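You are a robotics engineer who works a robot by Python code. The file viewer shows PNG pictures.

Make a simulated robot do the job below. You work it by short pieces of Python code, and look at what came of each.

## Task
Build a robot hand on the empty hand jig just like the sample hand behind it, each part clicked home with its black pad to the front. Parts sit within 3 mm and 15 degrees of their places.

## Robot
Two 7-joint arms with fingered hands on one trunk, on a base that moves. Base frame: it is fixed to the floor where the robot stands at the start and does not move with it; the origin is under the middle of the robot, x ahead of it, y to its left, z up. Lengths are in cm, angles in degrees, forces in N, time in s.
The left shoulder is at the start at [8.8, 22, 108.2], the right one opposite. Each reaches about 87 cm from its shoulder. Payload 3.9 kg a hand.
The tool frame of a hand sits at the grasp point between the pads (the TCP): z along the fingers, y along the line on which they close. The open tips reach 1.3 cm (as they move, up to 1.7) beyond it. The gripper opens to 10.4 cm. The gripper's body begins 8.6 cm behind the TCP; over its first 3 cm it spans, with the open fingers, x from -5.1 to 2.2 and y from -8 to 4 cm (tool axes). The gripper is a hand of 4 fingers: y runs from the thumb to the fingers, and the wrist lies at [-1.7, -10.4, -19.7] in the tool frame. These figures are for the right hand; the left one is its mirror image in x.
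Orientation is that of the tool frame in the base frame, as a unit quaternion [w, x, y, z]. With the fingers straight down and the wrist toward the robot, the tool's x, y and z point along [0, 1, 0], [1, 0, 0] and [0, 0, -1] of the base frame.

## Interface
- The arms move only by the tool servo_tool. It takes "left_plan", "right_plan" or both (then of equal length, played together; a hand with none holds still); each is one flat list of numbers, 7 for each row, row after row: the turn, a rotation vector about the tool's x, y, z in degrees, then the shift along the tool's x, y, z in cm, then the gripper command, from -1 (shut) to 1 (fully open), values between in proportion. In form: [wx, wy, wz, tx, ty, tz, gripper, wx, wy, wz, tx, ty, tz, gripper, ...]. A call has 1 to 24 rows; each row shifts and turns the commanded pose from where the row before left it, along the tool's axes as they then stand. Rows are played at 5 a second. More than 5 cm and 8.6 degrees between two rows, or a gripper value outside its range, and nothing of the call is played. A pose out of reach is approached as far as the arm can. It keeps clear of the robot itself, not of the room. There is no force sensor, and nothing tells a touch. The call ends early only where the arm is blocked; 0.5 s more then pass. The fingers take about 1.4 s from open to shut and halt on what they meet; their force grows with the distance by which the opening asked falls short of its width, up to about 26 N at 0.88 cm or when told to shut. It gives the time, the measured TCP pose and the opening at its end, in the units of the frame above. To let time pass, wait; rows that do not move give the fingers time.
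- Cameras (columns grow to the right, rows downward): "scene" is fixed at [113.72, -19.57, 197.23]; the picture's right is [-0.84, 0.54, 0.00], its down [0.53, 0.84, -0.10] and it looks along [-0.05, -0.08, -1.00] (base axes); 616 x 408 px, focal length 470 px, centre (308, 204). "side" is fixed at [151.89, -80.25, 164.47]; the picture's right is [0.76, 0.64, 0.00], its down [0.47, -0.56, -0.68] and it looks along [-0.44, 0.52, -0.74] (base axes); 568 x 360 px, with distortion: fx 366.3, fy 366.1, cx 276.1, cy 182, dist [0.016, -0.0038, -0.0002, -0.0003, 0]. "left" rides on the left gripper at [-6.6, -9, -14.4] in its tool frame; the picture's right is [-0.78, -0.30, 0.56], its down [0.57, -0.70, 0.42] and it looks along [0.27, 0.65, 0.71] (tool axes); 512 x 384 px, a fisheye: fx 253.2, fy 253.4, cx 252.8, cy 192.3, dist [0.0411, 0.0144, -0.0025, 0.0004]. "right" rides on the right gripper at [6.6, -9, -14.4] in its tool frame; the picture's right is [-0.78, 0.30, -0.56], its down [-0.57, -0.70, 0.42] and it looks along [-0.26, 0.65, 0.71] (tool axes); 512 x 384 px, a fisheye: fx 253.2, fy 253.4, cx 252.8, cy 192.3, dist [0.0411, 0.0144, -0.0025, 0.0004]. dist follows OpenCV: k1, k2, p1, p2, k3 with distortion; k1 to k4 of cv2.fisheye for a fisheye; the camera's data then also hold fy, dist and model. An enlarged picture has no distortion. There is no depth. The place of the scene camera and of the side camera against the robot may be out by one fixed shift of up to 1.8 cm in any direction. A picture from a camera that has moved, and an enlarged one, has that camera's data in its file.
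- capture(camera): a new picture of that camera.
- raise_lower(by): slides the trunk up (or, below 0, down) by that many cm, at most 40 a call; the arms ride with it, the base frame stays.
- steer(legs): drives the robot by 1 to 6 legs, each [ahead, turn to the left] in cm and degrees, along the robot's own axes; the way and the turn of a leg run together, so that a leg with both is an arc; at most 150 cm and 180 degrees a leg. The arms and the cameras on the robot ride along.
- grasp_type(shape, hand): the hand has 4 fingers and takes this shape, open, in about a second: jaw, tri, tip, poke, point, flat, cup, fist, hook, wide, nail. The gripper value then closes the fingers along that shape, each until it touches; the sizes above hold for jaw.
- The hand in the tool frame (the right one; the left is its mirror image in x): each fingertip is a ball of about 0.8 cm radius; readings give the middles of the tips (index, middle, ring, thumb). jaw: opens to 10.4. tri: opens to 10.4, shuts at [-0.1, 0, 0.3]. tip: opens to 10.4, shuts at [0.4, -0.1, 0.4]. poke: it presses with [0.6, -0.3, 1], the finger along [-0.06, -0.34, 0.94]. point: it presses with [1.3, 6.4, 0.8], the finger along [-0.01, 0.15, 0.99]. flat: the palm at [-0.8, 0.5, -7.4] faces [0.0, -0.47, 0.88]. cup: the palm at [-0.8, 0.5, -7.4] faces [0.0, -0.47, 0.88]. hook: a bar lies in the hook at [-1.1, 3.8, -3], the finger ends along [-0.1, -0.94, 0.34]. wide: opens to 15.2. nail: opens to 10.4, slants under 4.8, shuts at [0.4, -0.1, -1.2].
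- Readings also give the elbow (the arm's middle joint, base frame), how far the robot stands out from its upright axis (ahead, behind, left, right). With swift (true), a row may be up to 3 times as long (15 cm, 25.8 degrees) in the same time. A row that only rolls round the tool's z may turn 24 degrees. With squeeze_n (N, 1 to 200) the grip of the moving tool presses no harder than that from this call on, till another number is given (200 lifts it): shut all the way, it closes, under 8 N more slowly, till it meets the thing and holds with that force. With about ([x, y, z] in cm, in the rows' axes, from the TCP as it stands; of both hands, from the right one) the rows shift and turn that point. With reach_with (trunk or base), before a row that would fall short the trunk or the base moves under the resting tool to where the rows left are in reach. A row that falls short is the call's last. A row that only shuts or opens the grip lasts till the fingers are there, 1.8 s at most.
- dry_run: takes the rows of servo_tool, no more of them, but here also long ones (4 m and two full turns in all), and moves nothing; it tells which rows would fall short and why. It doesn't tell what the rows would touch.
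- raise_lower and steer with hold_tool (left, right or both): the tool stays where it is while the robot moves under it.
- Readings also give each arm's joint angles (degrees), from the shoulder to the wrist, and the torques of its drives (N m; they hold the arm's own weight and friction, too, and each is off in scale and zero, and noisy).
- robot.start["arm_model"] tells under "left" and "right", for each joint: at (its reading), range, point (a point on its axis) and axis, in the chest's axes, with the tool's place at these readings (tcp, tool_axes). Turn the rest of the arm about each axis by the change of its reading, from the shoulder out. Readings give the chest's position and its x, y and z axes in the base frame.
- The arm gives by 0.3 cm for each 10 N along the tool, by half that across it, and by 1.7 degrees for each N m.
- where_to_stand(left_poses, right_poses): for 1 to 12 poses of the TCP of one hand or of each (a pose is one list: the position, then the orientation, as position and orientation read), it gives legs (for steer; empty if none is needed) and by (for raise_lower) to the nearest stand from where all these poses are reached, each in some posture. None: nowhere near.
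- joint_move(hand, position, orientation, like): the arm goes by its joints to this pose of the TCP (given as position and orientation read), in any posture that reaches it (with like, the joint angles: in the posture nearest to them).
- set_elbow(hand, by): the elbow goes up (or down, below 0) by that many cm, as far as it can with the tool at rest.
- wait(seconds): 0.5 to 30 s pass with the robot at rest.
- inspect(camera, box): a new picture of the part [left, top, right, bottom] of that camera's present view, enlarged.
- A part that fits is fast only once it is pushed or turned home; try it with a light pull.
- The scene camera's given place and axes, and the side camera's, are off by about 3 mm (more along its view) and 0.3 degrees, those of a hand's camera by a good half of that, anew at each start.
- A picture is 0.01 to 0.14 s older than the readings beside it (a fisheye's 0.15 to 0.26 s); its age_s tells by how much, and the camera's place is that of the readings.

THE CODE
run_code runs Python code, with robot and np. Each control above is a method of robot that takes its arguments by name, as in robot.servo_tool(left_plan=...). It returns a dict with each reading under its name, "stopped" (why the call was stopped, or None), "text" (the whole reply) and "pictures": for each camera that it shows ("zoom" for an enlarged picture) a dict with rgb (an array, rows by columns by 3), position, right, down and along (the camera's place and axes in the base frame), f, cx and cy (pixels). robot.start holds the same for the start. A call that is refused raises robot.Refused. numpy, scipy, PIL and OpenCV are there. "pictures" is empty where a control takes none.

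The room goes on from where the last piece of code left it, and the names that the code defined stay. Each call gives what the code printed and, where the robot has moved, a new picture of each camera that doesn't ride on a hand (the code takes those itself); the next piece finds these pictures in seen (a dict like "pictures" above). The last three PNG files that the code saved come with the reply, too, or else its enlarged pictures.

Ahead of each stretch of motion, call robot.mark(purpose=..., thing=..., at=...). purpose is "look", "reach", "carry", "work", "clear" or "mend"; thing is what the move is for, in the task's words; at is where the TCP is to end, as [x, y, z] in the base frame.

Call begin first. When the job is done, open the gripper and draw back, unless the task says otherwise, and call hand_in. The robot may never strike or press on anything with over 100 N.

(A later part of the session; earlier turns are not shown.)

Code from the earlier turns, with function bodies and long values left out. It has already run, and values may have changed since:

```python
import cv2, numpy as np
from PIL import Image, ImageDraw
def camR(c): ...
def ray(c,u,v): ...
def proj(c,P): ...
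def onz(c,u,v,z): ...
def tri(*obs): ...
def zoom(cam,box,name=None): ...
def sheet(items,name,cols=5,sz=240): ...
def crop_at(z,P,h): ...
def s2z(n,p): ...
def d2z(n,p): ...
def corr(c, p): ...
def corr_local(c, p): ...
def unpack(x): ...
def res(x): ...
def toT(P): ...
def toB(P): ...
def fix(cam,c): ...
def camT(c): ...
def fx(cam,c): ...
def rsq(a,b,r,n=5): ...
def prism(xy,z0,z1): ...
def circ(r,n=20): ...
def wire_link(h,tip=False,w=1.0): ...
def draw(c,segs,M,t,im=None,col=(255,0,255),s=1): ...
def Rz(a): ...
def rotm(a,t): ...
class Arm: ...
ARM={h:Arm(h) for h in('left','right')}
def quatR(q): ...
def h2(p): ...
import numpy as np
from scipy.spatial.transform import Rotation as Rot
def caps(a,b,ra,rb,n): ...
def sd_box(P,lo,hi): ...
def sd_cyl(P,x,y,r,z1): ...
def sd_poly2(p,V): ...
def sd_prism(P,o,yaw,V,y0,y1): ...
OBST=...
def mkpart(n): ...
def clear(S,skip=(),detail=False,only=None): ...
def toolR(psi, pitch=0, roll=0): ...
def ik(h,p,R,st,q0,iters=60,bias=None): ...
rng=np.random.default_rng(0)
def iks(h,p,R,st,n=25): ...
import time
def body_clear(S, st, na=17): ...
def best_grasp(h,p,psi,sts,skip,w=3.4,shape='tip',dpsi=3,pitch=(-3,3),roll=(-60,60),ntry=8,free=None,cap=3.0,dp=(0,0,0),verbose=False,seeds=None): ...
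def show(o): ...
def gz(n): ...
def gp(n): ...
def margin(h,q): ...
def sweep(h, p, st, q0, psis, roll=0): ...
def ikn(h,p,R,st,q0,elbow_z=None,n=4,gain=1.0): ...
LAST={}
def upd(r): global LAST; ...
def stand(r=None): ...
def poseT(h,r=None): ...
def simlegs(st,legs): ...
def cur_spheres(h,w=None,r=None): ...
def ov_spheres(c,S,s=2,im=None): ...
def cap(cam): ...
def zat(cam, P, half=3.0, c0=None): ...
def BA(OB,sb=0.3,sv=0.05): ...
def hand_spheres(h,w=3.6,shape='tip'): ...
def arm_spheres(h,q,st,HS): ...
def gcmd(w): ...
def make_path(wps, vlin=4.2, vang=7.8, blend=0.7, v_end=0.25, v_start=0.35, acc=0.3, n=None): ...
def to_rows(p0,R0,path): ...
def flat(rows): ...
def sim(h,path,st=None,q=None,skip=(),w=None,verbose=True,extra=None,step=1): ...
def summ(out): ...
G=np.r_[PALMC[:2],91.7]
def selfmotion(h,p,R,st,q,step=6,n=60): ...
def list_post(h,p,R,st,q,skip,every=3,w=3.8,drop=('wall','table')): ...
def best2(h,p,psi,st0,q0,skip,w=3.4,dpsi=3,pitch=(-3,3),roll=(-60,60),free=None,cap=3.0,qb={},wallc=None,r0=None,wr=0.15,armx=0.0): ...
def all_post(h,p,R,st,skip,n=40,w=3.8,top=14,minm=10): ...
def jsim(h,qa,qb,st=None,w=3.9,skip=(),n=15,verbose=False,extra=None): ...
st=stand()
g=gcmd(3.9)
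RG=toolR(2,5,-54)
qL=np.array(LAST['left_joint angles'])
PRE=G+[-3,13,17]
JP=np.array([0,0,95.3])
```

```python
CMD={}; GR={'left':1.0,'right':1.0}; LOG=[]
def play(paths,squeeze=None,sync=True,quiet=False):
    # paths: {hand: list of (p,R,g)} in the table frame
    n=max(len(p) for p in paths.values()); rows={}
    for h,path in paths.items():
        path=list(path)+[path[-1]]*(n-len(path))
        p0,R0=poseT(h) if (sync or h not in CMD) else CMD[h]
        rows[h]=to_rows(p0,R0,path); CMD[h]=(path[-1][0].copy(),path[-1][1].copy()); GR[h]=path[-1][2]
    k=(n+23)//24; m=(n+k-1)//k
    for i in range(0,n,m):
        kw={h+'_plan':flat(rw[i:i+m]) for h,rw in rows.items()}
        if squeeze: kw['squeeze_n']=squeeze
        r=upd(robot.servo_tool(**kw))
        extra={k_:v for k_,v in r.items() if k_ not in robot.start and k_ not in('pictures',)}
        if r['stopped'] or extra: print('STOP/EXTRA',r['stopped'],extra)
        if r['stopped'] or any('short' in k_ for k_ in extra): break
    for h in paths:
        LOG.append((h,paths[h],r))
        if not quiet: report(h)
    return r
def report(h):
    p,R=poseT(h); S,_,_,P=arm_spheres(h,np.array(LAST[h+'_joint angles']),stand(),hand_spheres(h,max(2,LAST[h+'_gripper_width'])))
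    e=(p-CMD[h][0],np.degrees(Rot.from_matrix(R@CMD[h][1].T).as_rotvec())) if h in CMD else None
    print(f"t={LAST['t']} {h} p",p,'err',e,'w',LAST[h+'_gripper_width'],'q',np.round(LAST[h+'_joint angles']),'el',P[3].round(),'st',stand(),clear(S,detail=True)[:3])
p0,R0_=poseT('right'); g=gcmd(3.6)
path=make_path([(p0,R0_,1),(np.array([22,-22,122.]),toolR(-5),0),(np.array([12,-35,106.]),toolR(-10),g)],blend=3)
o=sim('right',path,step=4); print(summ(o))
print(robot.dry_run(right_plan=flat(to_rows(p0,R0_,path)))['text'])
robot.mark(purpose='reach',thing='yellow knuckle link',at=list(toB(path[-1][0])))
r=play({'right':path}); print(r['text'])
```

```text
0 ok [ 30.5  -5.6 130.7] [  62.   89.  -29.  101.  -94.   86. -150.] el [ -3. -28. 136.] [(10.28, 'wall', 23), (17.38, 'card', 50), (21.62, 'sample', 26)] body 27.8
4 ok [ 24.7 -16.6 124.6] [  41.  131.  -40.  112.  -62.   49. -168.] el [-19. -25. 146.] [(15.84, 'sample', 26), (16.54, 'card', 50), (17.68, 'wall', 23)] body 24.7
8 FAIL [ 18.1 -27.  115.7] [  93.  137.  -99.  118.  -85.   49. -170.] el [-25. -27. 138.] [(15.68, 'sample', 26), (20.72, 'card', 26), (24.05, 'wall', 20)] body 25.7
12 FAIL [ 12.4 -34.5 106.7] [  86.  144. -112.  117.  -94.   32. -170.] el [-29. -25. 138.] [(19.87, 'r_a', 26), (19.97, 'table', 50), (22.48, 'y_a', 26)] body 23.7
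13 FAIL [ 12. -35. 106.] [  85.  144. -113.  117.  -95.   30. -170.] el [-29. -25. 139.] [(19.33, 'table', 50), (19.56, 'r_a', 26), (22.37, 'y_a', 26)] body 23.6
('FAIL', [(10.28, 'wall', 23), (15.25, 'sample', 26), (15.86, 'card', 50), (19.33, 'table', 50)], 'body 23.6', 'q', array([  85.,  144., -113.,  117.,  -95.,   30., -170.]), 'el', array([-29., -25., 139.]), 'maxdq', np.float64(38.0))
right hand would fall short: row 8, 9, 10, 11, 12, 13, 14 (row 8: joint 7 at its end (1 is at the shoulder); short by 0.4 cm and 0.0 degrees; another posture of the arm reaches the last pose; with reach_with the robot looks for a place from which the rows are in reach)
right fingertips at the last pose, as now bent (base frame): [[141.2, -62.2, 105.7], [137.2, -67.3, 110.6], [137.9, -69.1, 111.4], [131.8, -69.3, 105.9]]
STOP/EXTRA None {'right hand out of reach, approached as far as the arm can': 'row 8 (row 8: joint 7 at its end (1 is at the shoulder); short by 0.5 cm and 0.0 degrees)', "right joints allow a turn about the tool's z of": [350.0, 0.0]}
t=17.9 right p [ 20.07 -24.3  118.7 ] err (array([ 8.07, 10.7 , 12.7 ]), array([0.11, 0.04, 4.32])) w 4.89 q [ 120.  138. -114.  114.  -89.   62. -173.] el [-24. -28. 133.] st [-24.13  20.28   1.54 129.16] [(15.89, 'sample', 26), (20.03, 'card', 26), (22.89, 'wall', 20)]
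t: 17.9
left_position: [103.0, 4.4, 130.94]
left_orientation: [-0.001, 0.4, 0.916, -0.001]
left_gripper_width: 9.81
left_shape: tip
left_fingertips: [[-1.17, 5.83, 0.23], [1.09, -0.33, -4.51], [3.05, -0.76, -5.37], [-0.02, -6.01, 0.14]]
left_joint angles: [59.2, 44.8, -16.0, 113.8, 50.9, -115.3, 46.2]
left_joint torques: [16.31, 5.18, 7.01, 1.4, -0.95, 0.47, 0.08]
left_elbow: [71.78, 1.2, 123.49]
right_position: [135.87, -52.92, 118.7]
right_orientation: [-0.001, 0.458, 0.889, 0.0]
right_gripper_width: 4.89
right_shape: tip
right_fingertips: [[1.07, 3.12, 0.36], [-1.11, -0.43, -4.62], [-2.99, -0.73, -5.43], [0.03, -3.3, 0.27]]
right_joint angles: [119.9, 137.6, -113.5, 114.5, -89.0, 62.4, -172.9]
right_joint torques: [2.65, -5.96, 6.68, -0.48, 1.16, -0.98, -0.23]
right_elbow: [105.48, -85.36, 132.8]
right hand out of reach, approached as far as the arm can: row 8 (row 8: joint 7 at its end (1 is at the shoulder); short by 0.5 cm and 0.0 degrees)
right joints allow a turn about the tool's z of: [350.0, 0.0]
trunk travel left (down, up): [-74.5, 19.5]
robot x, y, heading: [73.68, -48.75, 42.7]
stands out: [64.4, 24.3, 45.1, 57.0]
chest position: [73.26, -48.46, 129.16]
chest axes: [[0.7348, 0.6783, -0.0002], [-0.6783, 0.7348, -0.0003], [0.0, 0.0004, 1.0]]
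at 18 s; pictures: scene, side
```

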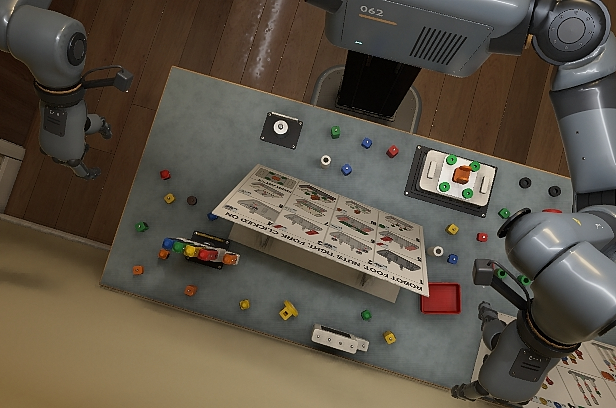

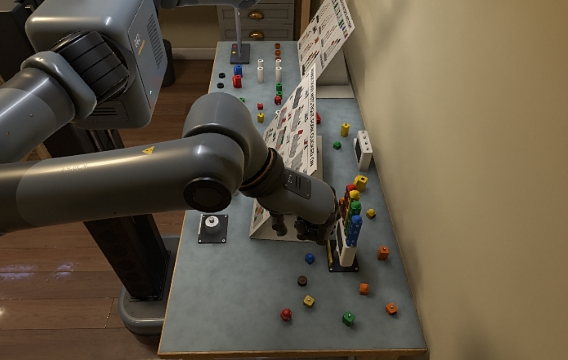

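```python
def dry(h,path,start=None):
    p0,R0=start or poseT(h)
    if len(path)>24:
        idx=np.unique(np.round(np.linspace(0,len(path)-1,24)).astype(int)); path=[path[i] for i in idx]
    t=robot.dry_run(**{h+'_plan':flat(to_rows(p0,R0,path))})['text']
    ok=t.startswith('every row is in reach')
    if not ok: print(t.split('\n')[0])
    return ok
p0,R0_=poseT('right'); g=gcmd(3.6)
path=make_path([(p0,R0_,gcmd(4.9)),(np.array([8,-44,101.]),toolR(-55),g)])
o=sim('right',path,step=3); print(summ(o))
if dry('right',path):
    robot.mark(purpose='clear',thing='right arm out of the way',at=list(toB(path[-1][0])))
    r=play({'right':path})
```

```text
0 FAIL [ 19.5 -25.2 117.9] [ 114.  138. -110.  116.  -90.   60. -170.] el [-25. -28. 134.] [(16.26, 'sample', 26), (20.74, 'card', 26), (23.42, 'wall', 20)] body 26.6
3 ok [ 15.4 -31.9 111.8] [  97.  144. -108.  116.  -94.   48. -160.] el [-29. -26. 136.] [(22.52, 'sample', 23), (24.32, 'r_a', 50), (25.09, 'card', 67)] body 24.5
6 ok [ 10.6 -39.7 104.8] [  85.  142. -113.  110. -103.   37. -140.] el [-28. -26. 139.] [(19.65, 'table', 50), (22.29, 'r_a', 50), (26.33, 'y_a', 50)] body 24.2
9 ok [  8. -44. 101.] [  84.  139. -119.  104. -110.   35. -127.] el [-27. -26. 138.] [(18.07, 'table', 50), (23.33, 'r_a', 50), (28.01, 'y_a', 50)] body 24.9
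('FAIL', [(16.26, 'sample', 26), (18.07, 'table', 50), (20.74, 'card', 26), (22.29, 'r_a', 50)], 'body 24.0', 'q', array([  84.,  139., -119.,  104., -110.,   35., -127.]), 'el', array([-27., -26., 138.]), 'maxdq', np.float64(14.0))
STOP/EXTRA None {"right joints allow a turn about the tool's z of": [360.0, -10.0]}
t=20.2 right p [  7.85 -44.09 100.86] err (array([-0.15, -0.09, -0.14]), array([-0.01, -0.11,  0.02])) w 3.58 q [  78.  138. -115.  105. -109.   32. -125.] el [-26. -27. 140.] st [-24.16  20.09   1.53 128.99] [(18.06, 'table', 50), (23.47, 'r_a', 50), (28.17, 'y_a', 50)]
at 20 s; pictures: scene, side
```

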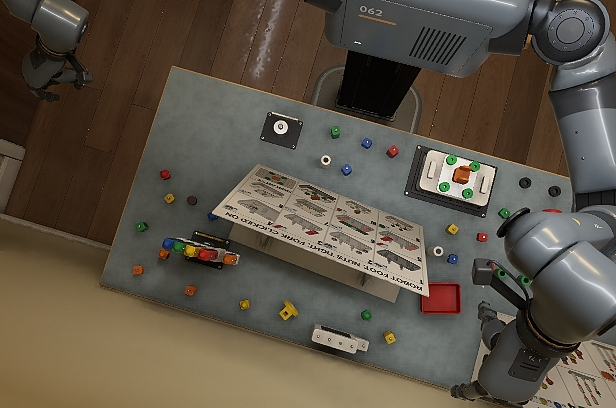

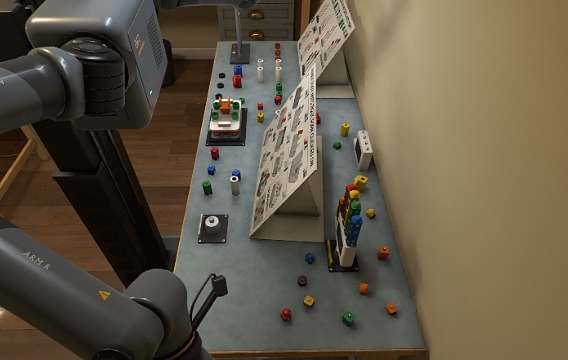

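```python
st=stand(); g=gcmd(3.9); qL=np.array(LAST['left_joint angles']); cand=[]
t0=time.time()
for name,qf0 in (('F1',[33,32,-48,61,-52,17,156]),('F1b',[38,37,-61,64,-28,11,144]),('F2',[70,43,-100,62,-135,-16,-71]),('F2b',[66,44,-92,64,-148,-12,-64])):
  qf,_=ik('left',G,RG,st,qf0)
  for off in ([-4,16,12],[-6,18,14],[-8,20,12],[-4,12,16],[-6,16,20],[-10,20,16]):
    for rl in (-54,-40):
      for pit in (5,15):
        PRE=G+off; RP=toolR(2,pit,rl)
        back=make_path([(G,RG,g),(G+[0,1.5,3.5],RG,g),(G+[0,9,5],RG,g),(PRE,RP,g)])
        o=sim('left',back,q=qf,skip=('palm',),verbose=False); s=summ(o)
        if s[0]!='ok': continue
        j=jsim('left',qL,o[-1][1],w=9.8,n=9)
        c1=min(v for v,k,i in s[1] if k!='wall'); c2=j[0][1][0][0]
        cand.append((min(c1,c2-2),name,off,rl,pit,c1,j,o[-1][1].round()))
cand.sort(key=lambda c:-c[0])
for c in cand[:12]: print(c)
print(time.time()-t0)
```

```text
(1.08, 'F2b', [-10, 20, 16], -40, 5, 1.89, (('ok', [(3.08, 'wall', 26), (4.07, 'card', 40), (6.77, 'card2', 34), (10.79, 'cardrib', 40)], 'body 24.6'), 'dev 28', 'sink 0.0'), array([ 120.,   84., -141.,  105., -161.,  -12.,  -43.]))
(0.9500000000000002, 'F2b', [-10, 20, 16], -40, 15, 1.89, (('ok', [(2.95, 'wall', 26), (5.94, 'card', 40), (7.43, 'card2', 34), (12.4, 'cardrib', 50)], 'body 24.6'), 'dev 26', 'sink 0.0'), array([  97.,   94., -117.,  109., -157.,   -8.,  -62.]))
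(0.94, 'F2', [-10, 20, 16], -40, 5, 1.89, (('ok', [(2.94, 'wall', 26), (4.29, 'card', 40), (6.77, 'card2', 34), (10.99, 'cardrib', 40)], 'body 24.6'), 'dev 27', 'sink 0.0'), array([ 120.,   84., -142.,  105., -159.,  -12.,  -45.]))
(0.75, 'F2b', [-6, 16, 20], -40, 5, 1.88, (('ok', [(2.75, 'wall', 26), (3.42, 'card', 50), (9.17, 'card2', 51), (11.55, 'cardrib', 50)], 'body 23.6'), 'dev 30', 'sink 0.0'), array([ 125.,   73., -143.,  101., -157.,  -12.,  -37.]))
(0.75, 'F2b', [-6, 16, 20], -40, 15, 1.88, (('ok', [(2.75, 'wall', 26), (3.62, 'card', 49), (9.61, 'card2', 51), (11.3, 'cardrib', 50)], 'body 24.6'), 'dev 29', 'sink 0.0'), array([ 111.,   85., -125.,  105., -154.,   -5.,  -55.]))
(0.6200000000000001, 'F2', [-6, 16, 20], -40, 5, 1.88, (('ok', [(2.62, 'wall', 26), (3.42, 'card', 50), (9.16, 'card2', 51), (11.55, 'cardrib', 50)], 'body 23.6'), 'dev 30', 'sink 0.0'), array([ 126.,   73., -143.,  100., -155.,  -12.,  -38.]))
(0.3900000000000001, 'F2', [-10, 20, 16], -40, 15, 1.89, (('ok', [(2.39, 'wall', 26), (6.19, 'card', 50), (7.43, 'card2', 34), (12.4, 'cardrib', 50)], 'body 24.6'), 'dev 25', 'sink 0.0'), array([ 102.,   93., -123.,  107., -147.,  -10.,  -71.]))
(0.3500000000000001, 'F2b', [-10, 20, 16], -54, 5, 1.89, (('ok', [(2.35, 'wall', 26), (5.45, 'card2', 34), (6.07, 'card', 50), (12.42, 'cardrib', 50)], 'body 24.6'), 'dev 24', 'sink 0.0'), array([  95.,   90., -118.,  100., -158.,  -23.,  -47.]))
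(0.18999999999999995, 'F2', [-6, 16, 20], -40, 15, 1.88, (('ok', [(2.19, 'wall', 26), (3.62, 'card', 49), (9.61, 'card2', 51), (11.3, 'cardrib', 50)], 'body 24.6'), 'dev 28', 'sink 0.0'), array([ 113.,   83., -129.,  103., -145.,   -7.,  -64.]))
(0.1299999999999999, 'F2b', [-6, 16, 20], -54, 5, 1.88, (('ok', [(2.13, 'wall', 26), (3.41, 'card', 50), (7.65, 'card2', 51), (11.59, 'cardrib', 50)], 'body 24.6'), 'dev 27', 'sink 0.0'), array([ 105.,   82., -123.,   97., -157.,  -20.,  -40.]))
(0.10000000000000009, 'F2b', [-10, 20, 16], -54, 15, 1.89, (('ok', [(2.1, 'wall', 26), (5.91, 'card2', 34), (6.17, 'card', 50), (12.4, 'cardrib', 50)], 'body 24.6'), 'dev 23', 'sink 0.0'), array([  75.,   93.,  -99.,  100., -148.,  -24.,  -67.]))
(-0.030000000000000027, 'F2b', [-6, 16, 20], -54, 15, 1.88, (('ok', [(1.97, 'wall', 26), (3.71, 'card', 50), (7.95, 'card2', 51), (11.31, 'cardrib', 50)], 'body 24.6'), 'dev 25', 'sink 0.0'), array([  87.,   87., -104.,   99., -150.,  -18.,  -58.]))
9.33407735824585
at 20 s; pictures: none, as the robot has not moved
```

```python
def fastsim(h,path,st,q,HS,keys):
    q=np.array(q,float); cl=[]; qs=[q]; SS=[]
    for p,R,g in path:
        q,ok=ik(h,p,R,st,q,12)
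        if not ok: return None
        qs.append(q); SS.append(arm_spheres(h,q,st,HS)[0])
    SS=np.vstack(SS); qs=np.array(qs)
    return qs,{k:(OBST[k](SS[:,:3])-SS[:,3]).min() for k in keys}
p0,R0_=poseT('left'); HS=hand_spheres('left',3.9); keys=['card','card2','cardrib','scrap','y_c','fork','tube2','wall']
def mk(x):
    return make_path([(p0,R0_,1),(x[:3],toolR(*x[3:6]),g),(G+[-0.5,9,5.5],toolR(2+x[6],5+x[7],-54+x[8]),g),(G+[0,1.5,3.5],RG,g),(G,RG,g)],blend=1.0)
def score(x):
    path=mk(x); o=fastsim('left',path,st,qL,HS,keys)
    if o is None: return -99,None
    qs,c=o; cm=min(min(v for k,v in c.items() if k!='wall'),c['wall']+2.0)
    return min(cm,2.5)-0.05*len(path)-0.1*max(0,np.abs(np.diff(qs,axis=0)).max()-18)-0.1*max(0,14-min(margin('left',q) for q in qs[4:])),(qs,c,len(path))
lo=np.array([20,32,98,-40,-25,-90,-10,-8,-20]); hi=np.array([41,55,128,40,35,0,10,8,20])
t0=time.time(); pop=[]
while time.time()-t0<40:
    x=rng.uniform(lo,hi); s,o=score(x); pop.append((s,x,o))
pop.sort(key=lambda a:-a[0]); print(len(pop))
while time.time()-t0<80:
    x=np.clip(pop[rng.integers(6)][1]+rng.normal(size=9)*(hi-lo)*0.08,lo,hi); s,o=score(x); pop.append((s,x,o)); pop.sort(key=lambda a:-a[0])
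for s,x,o in pop[:5]: print(round(s,2),x.round(),o[0][-1].round(),{k:round(v,1) for k,v in o[1].items()},o[2])
```

```text
648
0.72 [ 33.  47. 104.  40.  35. -11.   3.   8. -20.] [ 42.  41. -70.  71.   5.   5. 118.] {'card': np.float64(2.0), 'card2': np.float64(3.8), 'cardrib': np.float64(4.5), 'scrap': np.float64(3.2), 'y_c': np.float64(3.2), 'fork': np.float64(6.5), 'tube2': np.float64(4.6), 'wall': np.float64(0.7)} 24
0.53 [ 32.  45. 102.  40.  35. -18.   3.   8. -20.] [ 41.  40. -69.  70.  -2.   6. 124.] {'card': np.float64(2.0), 'card2': np.float64(3.9), 'cardrib': np.float64(4.4), 'scrap': np.float64(2.7), 'y_c': np.float64(3.2), 'fork': np.float64(4.2), 'tube2': np.float64(4.1), 'wall': np.float64(0.7)} 24
0.41 [ 31.  45. 102.  39.  33. -22.   3.   8. -20.] [ 42.  41. -70.  71.   5.   5. 118.] {'card': np.float64(1.9), 'card2': np.float64(4.0), 'cardrib': np.float64(4.4), 'scrap': np.float64(3.1), 'y_c': np.float64(3.2), 'fork': np.float64(3.8), 'tube2': np.float64(3.9), 'wall': np.float64(0.7)} 23
0.38 [ 34.  43. 102.  40.  32. -27.   3.   7. -17.] [ 42.  41. -70.  72.  10.   4. 113.] {'card': np.float64(1.6), 'card2': np.float64(4.8), 'cardrib': np.float64(4.0), 'scrap': np.float64(4.4), 'y_c': np.float64(3.2), 'fork': np.float64(3.1), 'tube2': np.float64(4.4), 'wall': np.float64(0.7)} 22
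0.37 [ 31.  47. 100.  40.  35. -23.  -1.   6. -20.] [ 42.  41. -70.  71.   6.   5. 117.] {'card': np.float64(1.9), 'card2': np.float64(2.7), 'cardrib': np.float64(4.4), 'scrap': np.float64(3.2), 'y_c': np.float64(3.2), 'fork': np.float64(2.0), 'tube2': np.float64(4.8), 'wall': np.float64(0.7)} 24
at 20 s; pictures: none, as the robot has not moved
```

```python
cand=[]; t0=time.time()
qf,_=ik('left',G,RG,st,[35,34,-53,62,-45,15,152])
Bs=[]
for off in ([-2,13,8],[-3,15,9],[-4,16,11],[-5,17,8],[-6,18,12]):
  for rl in (-54,-46):
    B=G+off; RB=toolR(2,5,rl)
    back=make_path([(G,RG,g),(G+[0,1.5,3.5],RG,g),(G+[0,9,5],RG,g),(B,RB,g)])
    o=sim('left',back,q=qf,skip=('palm',),verbose=False); s=summ(o)
    if s[0]=='ok': Bs.append((B,rl,o[-1][1],min(v for v,k,i in s[1] if k!='wall')))
for A in ([33,43,118],[34,44,112],[35,44,108],[31,46,112],[37,43,112]):
  for pit in (5,15):
    for rl in (-40,-54):
      path=make_path([(p0,R0_,1),(np.array(A,float),toolR(2,pit,rl),g)]); o=sim('left',path,verbose=False); s=summ(o)
      if s[0]!='ok': continue
      for B,rb,qb,c1 in Bs:
        j=jsim('left',o[-1][1],qb,n=8)
        cand.append((min(j[0][1][0][0],s[1][0][0]),A,pit,rl,o[-1][1].round(),B.round(1),rb,qb.round(),c1,j))
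cand.sort(key=lambda c:-c[0])
for c in cand[:8]: print(c)
print(time.time()-t0)
```

```text
(0.26, [31, 46, 112], 15, -40, array([  5.,  28.,  12., 126.,  58., -70.,  25.]), array([ 36.9,  43.4, 103.7]), -46, array([ 30.,  74., -49.,  89., -44.,  22., 168.]), 1.88, (('ok', [(0.26, 'wall', 26), (5.07, 'card2', 51), (6.79, 'card', 50), (9.36, 'foot', 5)], 'body 15.8'), 'dev 15', 'sink 0.0'))
(0.23, [31, 46, 112], 15, -40, array([  5.,  28.,  12., 126.,  58., -70.,  25.]), array([ 36.9,  43.4, 103.7]), -54, array([ 23.,  68., -41.,  86., -38.,  27., 161.]), 1.88, (('ok', [(0.23, 'wall', 26), (3.62, 'card2', 37), (6.79, 'card', 50), (9.36, 'foot', 5)], 'body 15.8'), 'dev 15', 'sink 0.0'))
(-0.35, [35, 44, 108], 15, -40, array([  7.,  29.,   4., 117.,  55., -61.,  24.]), array([ 36.9,  43.4, 103.7]), -54, array([ 23.,  68., -41.,  86., -38.,  27., 161.]), 1.88, (('ok', [(-0.35, 'wall', 26), (2.26, 'card2', 35), (7.02, 'card', 49), (8.86, 'foot', 5)], 'body 15.9'), 'dev 13', 'sink 0.0'))
(-0.36, [35, 44, 108], 15, -40, array([  7.,  29.,   4., 117.,  55., -61.,  24.]), array([ 36.9,  43.4, 103.7]), -46, array([ 30.,  74., -49.,  89., -44.,  22., 168.]), 1.88, (('ok', [(-0.36, 'wall', 26), (4.35, 'card2', 34), (7.02, 'card', 49), (8.86, 'foot', 5)], 'body 15.9'), 'dev 13', 'sink 0.0'))
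(-0.38, [34, 44, 112], 15, -40, array([  9.,  29.,   7., 121.,  55., -67.,  27.]), array([ 36.9,  43.4, 103.7]), -46, array([ 30.,  74., -49.,  89., -44.,  22., 168.]), 1.88, (('ok', [(-0.38, 'wall', 26), (5.07, 'card2', 51), (5.62, 'card', 50), (8.67, 'foot', 5)], 'body 16.0'), 'dev 13', 'sink 0.0'))
(-0.44, [34, 44, 112], 15, -40, array([  9.,  29.,   7., 121.,  55., -67.,  27.]), array([ 36.9,  43.4, 103.7]), -54, array([ 23.,  68., -41.,  86., -38.,  27., 161.]), 1.88, (('ok', [(-0.44, 'wall', 26), (4.26, 'card2', 52), (5.62, 'card', 50), (8.67, 'foot', 5)], 'body 16.0'), 'dev 13', 'sink 0.0'))
(-0.52, [33, 43, 118], 15, -40, array([ 15.,  30.,   9., 126.,  55., -75.,  34.]), array([ 36.9,  43.4, 103.7]), -46, array([ 30.,  74., -49.,  89., -44.,  22., 168.]), 1.88, (('ok', [(-0.52, 'wall', 26), (5.07, 'card2', 51), (6.52, 'card', 50), (8.7, 'foot', 5)], 'body 16.4'), 'dev 13', 'sink 0.0'))
(-0.7, [31, 46, 112], 15, -40, array([  5.,  28.,  12., 126.,  58., -70.,  25.]), array([37.9, 42.4, 99.7]), -46, array([ 30.,  68., -50.,  84., -44.,  21., 164.]), 1.88, (('ok', [(-0.7, 'wall', 26), (4.49, 'card2', 36), (6.79, 'card', 50), (9.36, 'foot', 5)], 'body 15.8'), 'dev 15', 'sink 0.0'))
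7.586182594299316
at 20 s; pictures: none, as the robot has not moved
```

```python
def sim_elbow(h,p,R,st,q,by):
    a=ARM[h]; q=np.array(q,float); z0=a.fk(q,True)[2][3,2]; qs=[q]
    for k in range(200):
        pp,RR,P,A,F=a.fk(q,True)
        if (P[3,2]-z0)*np.sign(by)>=abs(by): break
        J=np.vstack([np.cross(A,pp-P).T,20*A.T]); nv=np.linalg.svd(J)[2][-1]
        dz=(np.cross(A[:3],P[3]-P[:3])[:,2]*nv[:3]).sum()
        q2=q+3*nv*np.sign(dz*by)
        if margin(h,q2)<3: break
        q2,ok=ik(h,p,R,st,q2)
        if not ok or (a.fk(q2,True)[2][3,2]-P[3,2])*np.sign(by)<1e-3: break
        q=q2; qs.append(q)
    return q,qs
cand=[]; t0=time.time()
for A in ([33,43,118],[35,44,108],[31,46,112],[38,42,106],[33,46,102]):
  for psi,pit,rl in ((2,5,-54),(2,5,-68),(2,15,-54),(15,10,-60),(2,15,-70)):
      A=np.array(A,float); RA=toolR(psi,pit,rl)
      path=make_path([(p0,R0_,1),(A,RA,g)]); o=fastsim('left',path,st,qL,HS,keys)
      if o is None: continue
      for by in (8,12,16,20):
        qe,qs=sim_elbow('left',A,RA,st,o[0][-1],by)
        p2=make_path([(A,RA,g),(G+[-0.3,9,5],RG,g),(G+[0,1.5,3.5],RG,g),(G,RG,g)]); o2=fastsim('left',p2,st,qe,HS,keys)
        if o2 is None: continue
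        c=min(min(v for k,v in o2[1].items() if k!='wall'),min(o[1].values()))
        cand.append((round(c,2),A,(psi,pit,rl),by,o[0][-1].round(),qe.round(),o2[0][-1].round(),np.abs(np.diff(o2[0],axis=0)).max().round(),round(min(margin('left',q) for q in o2[0]))))
cand.sort(key=lambda c:-c[0])
for c in cand[:25]: print(c)
print(time.time()-t0)
```

```text
(np.float64(1.52), array([ 38.,  42., 106.]), (15, 10, -60), 16, array([  7.,  21.,   3., 111.,  56., -50.,  32.]), array([ 17.,  69., -41., 104.,   9.,  -0., 119.]), array([ 42.,  41., -70.,  72.,  11.,   4., 113.]), np.float64(9.0), 40)
(np.float64(1.52), array([ 38.,  42., 106.]), (15, 10, -60), 20, array([  7.,  21.,   3., 111.,  56., -50.,  32.]), array([ 17.,  69., -41., 104.,   9.,  -0., 119.]), array([ 42.,  41., -70.,  72.,  11.,   4., 113.]), np.float64(9.0), 40)
(np.float64(0.84), array([ 35.,  44., 108.]), (15, 10, -60), 20, array([  3.,  20.,   8., 117.,  58., -56.,  32.]), array([  9.,  76., -33., 112.,  17.,  -0., 113.]), array([ 42.,  41., -70.,  74.,  19.,   2., 105.]), np.float64(10.0), 32)
(np.float64(-0.61), array([ 38.,  42., 106.]), (2, 15, -70), 16, array([ 14.,  17.,  15.,  96.,  84., -63.,   5.]), array([ 26.,  67., -33.,  89., 160., -29., -27.]), array([ 60.,  46., -82.,  78., 143.,   1.,  -2.]), np.float64(13.0), 4)
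(np.float64(-0.61), array([ 38.,  42., 106.]), (2, 15, -70), 20, array([ 14.,  17.,  15.,  96.,  84., -63.,   5.]), array([ 26.,  67., -33.,  89., 160., -29., -27.]), array([ 60.,  46., -82.,  78., 143.,   1.,  -2.]), np.float64(13.0), 4)
(np.float64(-0.66), array([ 38.,  42., 106.]), (2, 5, -68), 20, array([ 15.,  19.,  12.,  97.,  77., -67.,  19.]), array([ 37.,  74., -47.,  92., 160., -26., -13.]), array([ 60.,  46., -82.,  78., 143.,   1.,  -2.]), np.float64(9.0), 4)
(np.float64(-0.94), array([ 35.,  44., 108.]), (2, 15, -70), 20, array([ 10.,  16.,  19., 103.,  84., -68.,   9.]), array([ 18.,  72., -26.,  96., 160., -30., -25.]), array([ 60.,  46., -83.,  79., 139.,   2.,   3.]), np.float64(12.0), 4)
(np.float64(-1.01), array([ 33.,  46., 102.]), (2, 15, -70), 16, array([  6.,  16.,  20.,  97.,  89., -68.,  -2.]), array([ 12.,  66., -23.,  90., 160., -36., -32.]), array([ 60.,  46., -83.,  79., 138.,   2.,   3.]), np.float64(15.0), 4)
(np.float64(-1.01), array([ 33.,  46., 102.]), (2, 15, -70), 20, array([  6.,  16.,  20.,  97.,  89., -68.,  -2.]), array([ 12.,  66., -23.,  90., 160., -36., -32.]), array([ 60.,  46., -83.,  79., 138.,   2.,   3.]), np.float64(15.0), 4)
(np.float64(-1.05), array([ 33.,  46., 102.]), (2, 5, -68), 20, array([  7.,  19.,  18., 100.,  82., -70.,  11.]), array([ 20.,  75., -34.,  93., 161., -31., -21.]), array([ 60.,  46., -83.,  79., 138.,   2.,   3.]), np.float64(11.0), 3)
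(np.float64(-1.31), array([ 33.,  46., 102.]), (2, 15, -54), 20, array([  2.,  22.,  12., 108.,  75., -61.,   6.]), array([ 15.,  78., -30., 104., 147., -18., -21.]), array([ 61.,  46., -84.,  79., 134.,   3.,   8.]), np.float64(12.0), 17)
(np.float64(-1.56), array([ 35.,  44., 108.]), (2, 15, -70), 16, array([ 10.,  16.,  19., 103.,  84., -68.,   9.]), array([ 14.,  68., -20.,  97., 150., -30., -17.]), array([ 62.,  46., -87.,  80., 129.,   5.,  14.]), np.float64(13.0), 14)
(np.float64(-1.58), array([ 31.,  46., 112.]), (2, 15, -70), 20, array([  7.,  15.,  25., 112.,  84., -74.,  15.]), array([  4.,  77.,  -9., 106., 158., -30., -18.]), array([ 62.,  46., -86.,  80., 129.,   5.,  14.]), np.float64(11.0), 6)
(np.float64(-1.7), array([ 35.,  44., 108.]), (2, 5, -68), 20, array([ 12.,  19.,  17., 104.,  77., -71.,  21.]), array([ 23.,  77., -31., 100., 149., -27.,  -4.]), array([ 63.,  46., -88.,  81., 126.,   6.,  18.]), np.float64(11.0), 15)
(np.float64(-1.89), array([ 38.,  42., 106.]), (2, 15, -70), 12, array([ 14.,  17.,  15.,  96.,  84., -63.,   5.]), array([ 19.,  59., -21.,  92., 139., -31., -13.]), array([ 64.,  46., -92.,  81., 122.,   8.,  24.]), np.float64(17.0), 25)
(np.float64(-1.92), array([ 38.,  42., 106.]), (2, 15, -54), 20, array([ 12.,  23.,   6., 105.,  69., -58.,  15.]), array([ 31.,  76., -43., 105., 125., -12.,   5.]), array([ 65.,  46., -93.,  81., 121.,   9.,  25.]), np.float64(14.0), 39)
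(np.float64(-1.92), array([ 33.,  46., 102.]), (2, 15, -70), 12, array([  6.,  16.,  20.,  97.,  89., -68.,  -2.]), array([  7.,  60., -14.,  92., 145., -37., -23.]), array([ 63.,  46., -90.,  81., 123.,   7.,  21.]), np.float64(18.0), 19)
(np.float64(-1.94), array([ 38.,  42., 106.]), (2, 5, -68), 16, array([ 15.,  19.,  12.,  97.,  77., -67.,  19.]), array([ 26.,  68., -32.,  95., 138., -27.,   2.]), array([ 65.,  46., -93.,  81., 121.,   9.,  26.]), np.float64(15.0), 26)
(np.float64(-1.99), array([ 33.,  46., 102.]), (2, 5, -68), 16, array([  7.,  19.,  18., 100.,  82., -70.,  11.]), array([ 13.,  69., -23.,  95., 145., -32., -10.]), array([ 64.,  46., -91.,  81., 122.,   8.,  23.]), np.float64(16.0), 19)
(np.float64(-2.02), array([ 33.,  46., 102.]), (15, 10, -60), 20, array([ -3.,  20.,  10., 114.,  65., -52.,  21.]), array([  2.,  72., -30., 113.,  53.,  -0.,  71.]), array([ 40.,  41., -62.,  80.,  56.,  -7.,  64.]), np.float64(16.0), 31)
(np.float64(-2.04), array([ 35.,  44., 108.]), (2, 15, -70), 12, array([ 10.,  16.,  19., 103.,  84., -68.,   9.]), array([ 10.,  60., -11., 100., 133., -33.,  -6.]), array([ 67.,  46., -97.,  81., 118.,  11.,  30.]), np.float64(23.0), 31)
(np.float64(-2.04), array([ 38.,  42., 106.]), (2, 5, -54), 20, array([ 15.,  24.,   6., 103.,  65., -66.,  25.]), array([ 36.,  77., -47., 105., 113., -18.,  25.]), array([ 38.,  40., -59.,  81.,  59.,  -9.,  58.]), np.float64(27.0), 39)
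(np.float64(-2.05), array([ 35.,  44., 108.]), (15, 10, -60), 16, array([  3.,  20.,   8., 117.,  58., -56.,  32.]), array([  5.,  70., -23., 117.,  54., -11.,  74.]), array([ 38.,  40., -59.,  81.,  59.,  -9.,  58.]), np.float64(25.0), 27)
(np.float64(-2.06), array([ 33.,  43., 118.]), (2, 15, -70), 20, array([ 14.,  16.,  22., 116.,  78., -73.,  25.]), array([  9.,  78.,  -8., 112., 142., -25.,   3.]), array([ 67.,  46., -96.,  81., 118.,  11.,  30.]), np.float64(19.0), 22)
(np.float64(-2.06), array([ 35.,  44., 108.]), (2, 5, -68), 16, array([ 12.,  19.,  17., 104.,  77., -71.,  21.]), array([ 15.,  69., -19., 102., 131., -30.,   8.]), array([ 38.,  39., -59.,  81.,  60.,  -9.,  58.]), np.float64(27.0), 33)
7.027802467346191
at 20 s; pictures: none, as the robot has not moved
```

```python
cand=[]; t0=time.time()
for A in ([36,46,108],[38,44,106],[35,47,112],[37,47,102]):
  for psi,pit,rl in ((25,5,-54),(25,10,-65),(35,5,-54),(25,15,-45),(35,15,-45),(20,15,-60),(30,5,-70)):
      A=np.array(A,float); RA=toolR(psi,pit,rl)
      path=make_path([(p0,R0_,1),(A,RA,g)]); o=fastsim('left',path,st,qL,HS,keys)
      if o is None: continue
      for by in (10,13,16,20):
        qe,qs=sim_elbow('left',A,RA,st,o[0][-1],by)
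        p2=make_path([(A,RA,g),(G+[-0.3,10,5],RG,g),(G+[0,1.5,3.5],RG,g),(G,RG,g)]); o2=fastsim('left',p2,st,qe,HS,keys)
        if o2 is None: continue
        c=min(min(v for k,v in o2[1].items() if k!='wall'),min(o[1].values()))
        cand.append((round(float(c),2),A,(psi,pit,rl),by,o[0][-1].round(),qe.round(),o2[0][-1].round(),float(np.abs(np.diff(o2[0],axis=0)).max().round()),round(min(margin('left',q) for q in o2[0]))))
cand.sort(key=lambda c:-c[0])
for c in cand[:30]: print(*c)
print(time.time()-t0)
```

```text
1.97 [ 38.  44. 106.] (35, 15, -45) 20 [  3.  25. -12. 117.   3. -49.  73.] [ 28.  77. -56. 116. -11. -39. 143.] [ 41.  40. -67.  68.  -8.   7. 129.] 10.0 28
1.97 [ 37.  47. 102.] (35, 15, -45) 16 [ -2.  24.  -9. 114.   6. -42.  66.] [ 13.  71. -44. 111. -17. -33. 139.] [ 41.  40. -69.  70.  -3.   6. 125.] 9.0 33
1.97 [ 37.  47. 102.] (35, 15, -45) 20 [ -2.  24.  -9. 114.   6. -42.  66.] [ 22.  78. -55. 111. -22. -33. 151.] [ 39.  38. -64.  66. -20.   9. 139.] 9.0 21
1.95 [ 38.  44. 106.] (30, 5, -70) 13 [  1.  15.   3. 114.  43. -41.  49.] [  6.  59. -28. 100. -38.  -3. 168.] [ 35.  35. -54.  62. -45.  15. 155.] 8.0 4
1.95 [ 38.  44. 106.] (30, 5, -70) 16 [  1.  15.   3. 114.  43. -41.  49.] [  6.  59. -28. 100. -38.  -3. 168.] [ 35.  35. -54.  62. -45.  15. 155.] 8.0 4
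1.95 [ 38.  44. 106.] (30, 5, -70) 20 [  1.  15.   3. 114.  43. -41.  49.] [  6.  59. -28. 100. -38.  -3. 168.] [ 35.  35. -54.  62. -45.  15. 155.] 8.0 4
1.95 [ 35.  47. 112.] (25, 10, -65) 20 [  2.  18.  12. 122.  50. -54.  42.] [ -0.  74. -21. 109. -22.  -1. 156.] [ 38.  38. -62.  65. -28.  11. 144.] 9.0 16
1.95 [ 35.  47. 112.] (20, 15, -60) 20 [  3.  20.  12. 121.  54. -55.  34.] [  1.  75. -22. 111.  -5.  -0. 132.] [ 41.  40. -68.  69.  -4.   6. 126.] 10.0 33
1.95 [ 35.  47. 112.] (30, 5, -70) 16 [  1.  15.  11. 123.  46. -53.  50.] [ -3.  68. -18. 116.   2.  -9. 134.] [ 42.  41. -69.  71.   3.   5. 119.] 11.0 28
1.95 [ 35.  47. 112.] (30, 5, -70) 20 [  1.  15.  11. 123.  46. -53.  50.] [ -1.  72. -20. 110. -29.  -3. 169.] [ 37.  36. -57.  63. -38.  13. 152.] 9.0 3
1.94 [ 36.  46. 108.] (25, 10, -65) 16 [  0.  18.   8. 118.  51. -47.  39.] [  2.  66. -25. 105. -21.  -1. 148.] [ 39.  38. -63.  65. -24.  10. 142.] 9.0 24
1.94 [ 36.  46. 108.] (25, 10, -65) 20 [  0.  18.   8. 118.  51. -47.  39.] [  2.  66. -25. 105. -21.  -1. 148.] [ 39.  38. -63.  65. -24.  10. 142.] 9.0 24
1.94 [ 36.  46. 108.] (20, 15, -60) 16 [  1.  20.   8. 117.  55. -48.  31.] [  3.  68. -26. 107.  -6.  -0. 127.] [ 41.  40. -68.  69.  -3.   6. 125.] 10.0 37
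1.94 [ 36.  46. 108.] (20, 15, -60) 20 [  1.  20.   8. 117.  55. -48.  31.] [  3.  68. -26. 107.  -6.  -0. 127.] [ 41.  40. -68.  69.  -3.   6. 125.] 10.0 37
1.94 [ 36.  46. 108.] (30, 5, -70) 13 [ -1.  15.   7. 119.  46. -46.  48.] [ -1.  62. -22. 110.  -7.  -7. 137.] [ 41.  40. -68.  69.  -5.   6. 127.] 12.0 34
1.94 [ 36.  46. 108.] (30, 5, -70) 16 [ -1.  15.   7. 119.  46. -46.  48.] [  1.  64. -23. 105. -34.  -2. 167.] [ 36.  35. -55.  62. -42.  14. 154.] 9.0 5
1.94 [ 36.  46. 108.] (30, 5, -70) 20 [ -1.  15.   7. 119.  46. -46.  48.] [  1.  64. -23. 105. -34.  -2. 167.] [ 36.  35. -55.  62. -42.  14. 154.] 9.0 5
1.93 [ 36.  46. 108.] (35, 15, -45) 20 [  0.  26.  -8. 123.   8. -52.  69.] [ 17.  80. -43. 121.  -7. -38. 137.] [ 42.  41. -70.  71.   6.   5. 117.] 10.0 23
1.92 [ 38.  44. 106.] (25, 5, -54) 20 [  6.  23.  -1. 115.  36. -53.  53.] [ 23.  78. -49. 109.  -2. -14. 141.] [ 41.  40. -69.  70.  -1.   6. 124.] 10.0 31
1.92 [ 38.  44. 106.] (25, 10, -65) 13 [  2.  18.   3. 113.  48. -42.  40.] [  8.  61. -29.  99. -31.  -0. 155.] [ 37.  37. -59.  63. -35.  12. 149.] 9.0 17
1.92 [ 38.  44. 106.] (25, 10, -65) 16 [  2.  18.   3. 113.  48. -42.  40.] [  8.  61. -29.  99. -31.  -0. 155.] [ 37.  37. -59.  63. -35.  12. 149.] 9.0 17
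1.92 [ 38.  44. 106.] (25, 10, -65) 20 [  2.  18.   3. 113.  48. -42.  40.] [  8.  61. -29.  99. -31.  -0. 155.] [ 37.  37. -59.  63. -35.  12. 149.] 9.0 17
1.92 [ 38.  44. 106.] (20, 15, -60) 13 [  3.  21.   3. 112.  52. -43.  32.] [  9.  63. -31. 101. -15.  -0. 133.] [ 40.  39. -67.  68. -12.   8. 132.] 10.0 35
1.92 [ 38.  44. 106.] (20, 15, -60) 16 [  3.  21.   3. 112.  52. -43.  32.] [  9.  63. -31. 101. -15.  -0. 133.] [ 40.  39. -67.  68. -12.   8. 132.] 10.0 35
1.92 [ 38.  44. 106.] (20, 15, -60) 20 [  3.  21.   3. 112.  52. -43.  32.] [  9.  63. -31. 101. -15.  -0. 133.] [ 40.  39. -67.  68. -12.   8. 132.] 10.0 35
1.91 [ 38.  44. 106.] (35, 5, -54) 20 [  3.  22.  -6. 117.  18. -51.  69.] [ 23.  77. -50. 113.  -8. -28. 150.] [ 41.  40. -67.  68.  -8.   7. 129.] 10.0 22
1.91 [ 37.  47. 102.] (35, 5, -54) 16 [ -1.  21.  -3. 114.  23. -45.  62.] [ 10.  70. -39. 109. -10. -22. 142.] [ 41.  40. -68.  70.  -3.   6. 125.] 8.0 30
1.91 [ 37.  47. 102.] (35, 5, -54) 20 [ -1.  21.  -3. 114.  23. -45.  62.] [ 19.  78. -51. 107. -23. -21. 163.] [ 38.  37. -61.  64. -28.  11. 145.] 9.0 9
1.9 [ 37.  47. 102.] (25, 5, -54) 20 [  2.  23.   2. 112.  42. -49.  45.] [ 17.  76. -46.  99. -32.  -4. 167.] [ 37.  36. -58.  63. -36.  13. 150.] 9.0 5
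1.85 [ 38.  44. 106.] (25, 15, -45) 20 [  4.  26.  -7. 117.  22. -48.  55.] [ 26.  79. -53. 112. -12. -24. 140.] [ 41.  40. -68.  69.  -6.   6. 127.] 11.0 32
9.382971048355103
at 20 s; pictures: none, as the robot has not moved
```

```python
A=np.array([37.5,45,105.5]); RA=toolR(30,10,-55); p0,R0_=poseT('left')
path=make_path([(p0,R0_,1),(A*0.5+p0*0.5+[0,1,2],toolR(15,5,-28),g),(A,RA,g)],blend=3)
o=sim('left',path,verbose=False); s=summ(o); print(s)
if s[0]=='ok' and s[1][0][0]>2 and dry('left',path):
    robot.mark(purpose='reach',thing='palm',at=list(toB(G)))
    r=play({'left':path})
    q=np.array(r['left_joint angles']); st=stand()
    for by in (12,14,16,18,20,22):
        qe,qs=sim_elbow('left',A,RA,st,q,by)
        p2=make_path([(A,RA,g),(G+[-0.3,10,5],RG,g),(G+[0,1.5,3.5],RG,g),(G,RG,g)]); o2=fastsim('left',p2,st,qe,HS,keys)
        SS=np.vstack([arm_spheres('left',x,st,HS)[0] for x in qs[::3]])
        print(by,qe.round(),clear(SS,detail=True)[:2],o2 and (o2[0][-1].round(),{k:round(float(v),1) for k,v in o2[1].items()}))
```

```text
('ok', [(5.0, 'card2', 34), (5.22, 'fork', 7), (5.95, 'foot', 6), (6.64, 'card', 47)], 'body 13.0', 'q', array([  1.,  21.,  -2., 117.,  27., -45.,  55.]), 'el', array([-14.,  53., 102.]), 'maxdq', np.float64(10.0))
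STOP/EXTRA None {"left joints allow a turn about the tool's z of": [350.0, -120.0]}
t=22.8 left p [ 37.32  44.91 105.57] err (array([-0.18, -0.09,  0.07]), array([-0.14, -0.17, -0.1 ])) w 4.0 q [  0.  27.  -6. 116.  26. -41.  62.] el [-15.  56. 103.] st [-24.03  20.12   1.53 129.18] [(5.12, 'card2', 34), (7.04, 'wall', 26), (7.31, 'fork', 7)]
12 [  7.  64. -30. 112.  -1. -21. 123.] [(5.0, 'card2', 655), (7.09, 'wall', 26)] (array([ 42.,  41., -70.,  74.,  16.,   3., 108.]), {'card': 1.1, 'card2': 5.1, 'cardrib': 3.5, 'scrap': 4.8, 'y_c': 3.2, 'fork': 11.2, 'tube2': 5.0, 'wall': 0.7})
14 [  9.  68. -35. 111.  -8. -20. 134.] [(5.0, 'card2', 793), (7.09, 'wall', 26)] (array([ 41.,  40., -69.,  71.,   3.,   5., 120.]), {'card': 1.8, 'card2': 5.1, 'cardrib': 4.6, 'scrap': 3.9, 'y_c': 3.2, 'fork': 11.0, 'tube2': 4.8, 'wall': 0.7})
16 [ 12.  72. -39. 109. -16. -19. 145.] [(4.99, 'card2', 862), (7.09, 'wall', 26)] (array([ 40.,  39., -67.,  68., -10.,   7., 131.]), {'card': 1.8, 'card2': 5.1, 'cardrib': 4.9, 'scrap': 3.3, 'y_c': 3.2, 'fork': 10.8, 'tube2': 4.9, 'wall': 0.7})
18 [ 17.  76. -45. 108. -24. -18. 158.] [(4.99, 'card2', 1000), (7.09, 'wall', 26)] (array([ 38.,  38., -62.,  65., -25.,  10., 142.]), {'card': 1.8, 'card2': 4.7, 'cardrib': 4.9, 'scrap': 3.0, 'y_c': 3.2, 'fork': 10.3, 'tube2': 5.0, 'wall': 0.7})
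20 [ 22.  79. -51. 107. -31. -17. 169.] [(4.99, 'card2', 1069), (7.09, 'wall', 26)] (array([ 36.,  36., -57.,  63., -38.,  13., 151.]), {'card': 1.8, 'card2': 3.8, 'cardrib': 4.9, 'scrap': 2.9, 'y_c': 3.2, 'fork': 9.7, 'tube2': 5.1, 'wall': 0.7})
22 [ 22.  79. -51. 107. -31. -17. 169.] [(4.99, 'card2', 1069), (7.09, 'wall', 26)] (array([ 36.,  36., -57.,  63., -38.,  13., 151.]), {'card': 1.8, 'card2': 3.8, 'cardrib': 4.9, 'scrap': 2.9, 'y_c': 3.2, 'fork': 9.7, 'tube2': 5.1, 'wall': 0.7})
at 23 s; pictures: scene, side
```

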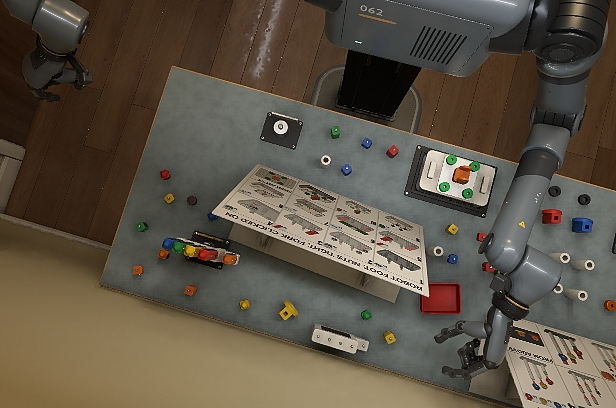

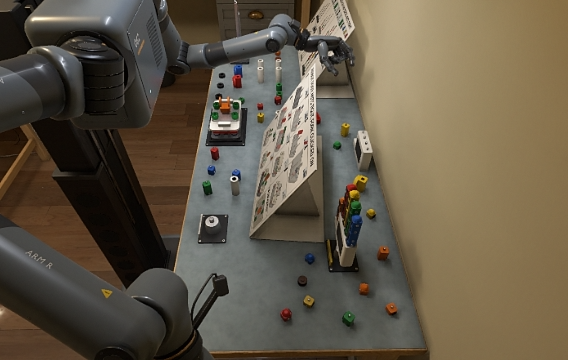

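```python
r=upd(robot.set_elbow(hand='left',by=18)); report('left'); print(r['left_fingertips'])
p,R=poseT('left'); HSn=hand_spheres('left',4.0); S=np.c_[HSn[:,:3]@R.T+p,HSn[:,3]]
ims=[]
for cam in ('scene','side'):
    c=zat(cam,p+R@[0,-2,-7],12); ims.append(np.hstack([cv2.resize(c['rgb'],(800,520)),cv2.resize(ov_spheres(c,S,2),(800,520))]))
Image.fromarray(np.vstack(ims)).save('hand.png')
q=np.array(r['left_joint angles']); st=stand()
p2=make_path([(p,R,g),(G+[-0.3,10,5],RG,g),(G+[0,1.5,3.5],RG,g),(G,RG,g)]); o=sim('left',p2,skip=('palm',))
```

```text
t=24.7 left p [ 37.31  44.93 105.54] err (array([-0.19, -0.07,  0.04]), array([-0.02, -0.06, -0.08])) w 4.0 q [ 16.  75. -44. 108. -23. -18. 156.] el [-11.  70. 121.] st [-24.14  20.08   1.53 129.24] [(5.24, 'card2', 34), (7.21, 'wall', 26), (8.1, 'card', 44)]
[[-0.9, 2.69, 0.41], [1.12, -0.23, -4.51], [3.05, -0.76, -5.37], [0.0, -2.86, 0.28]]
0 ok [ 37.8  44.  104.7] [ 18.  73. -45. 106. -23. -15. 155.] el [-10.  69. 120.] [(5.26, 'card2', 34), (6.77, 'wall', 26), (8.13, 'card', 44)] body 27.5
1 ok [ 38.8  42.3 103.1] [ 22.  70. -49. 100. -23.  -9. 152.] el [ -9.  69. 119.] [(5.75, 'wall', 26), (5.96, 'card2', 51), (6.99, 'card', 67)] body 26.9
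2 ok [ 40.2  39.8 100.8] [ 28.  65. -54.  92. -22.   0. 149.] el [ -6.  67. 118.] [(4.13, 'wall', 23), (5.13, 'card', 67), (7.71, 'card2', 53)] body 25.8
3 ok [41.6 37.2 98.4] [ 34.  58. -59.  81. -21.  10. 146.] el [ -3.  65. 117.] [(2.35, 'wall', 20), (4.12, 'card', 67), (5.96, 'card2', 15)] body 24.6
4 ok [42.6 34.  96.5] [ 39.  52. -62.  73. -21.  16. 144.] el [ -0.  62. 116.] [(1.05, 'wall', 20), (3.12, 'card', 67), (4.97, 'card2', 15)] body 23.4
5 ok [42.8 30.  95.7] [ 40.  48. -65.  72. -22.  12. 145.] el [  1.  61. 115.] [(0.84, 'wall', 20), (1.85, 'card', 67), (4.83, 'y_c', 40)] body 22.6
6 ok [42.9 27.  94.5] [ 41.  44. -65.  70. -22.   9. 144.] el [  2.  59. 114.] [(0.74, 'wall', 20), (2.74, 'card', 67), (5.73, 'y_c', 40)] body 21.5
7 ok [42.9 25.8 92.7] [ 39.  40. -64.  67. -23.  10. 142.] el [  2.  57. 113.] [(0.73, 'wall', 20), (3.74, 'card', 67), (3.95, 'scrap', 15)] body 20.2
8 ok [42.9 25.4 91.7] [ 39.  38. -63.  65. -23.  10. 140.] el [  2.  57. 112.] [(0.73, 'wall', 20), (3.03, 'scrap', 15), (3.24, 'y_c', 53)] body 19.6
at 25 s; pictures: scene, side, hand.png
```

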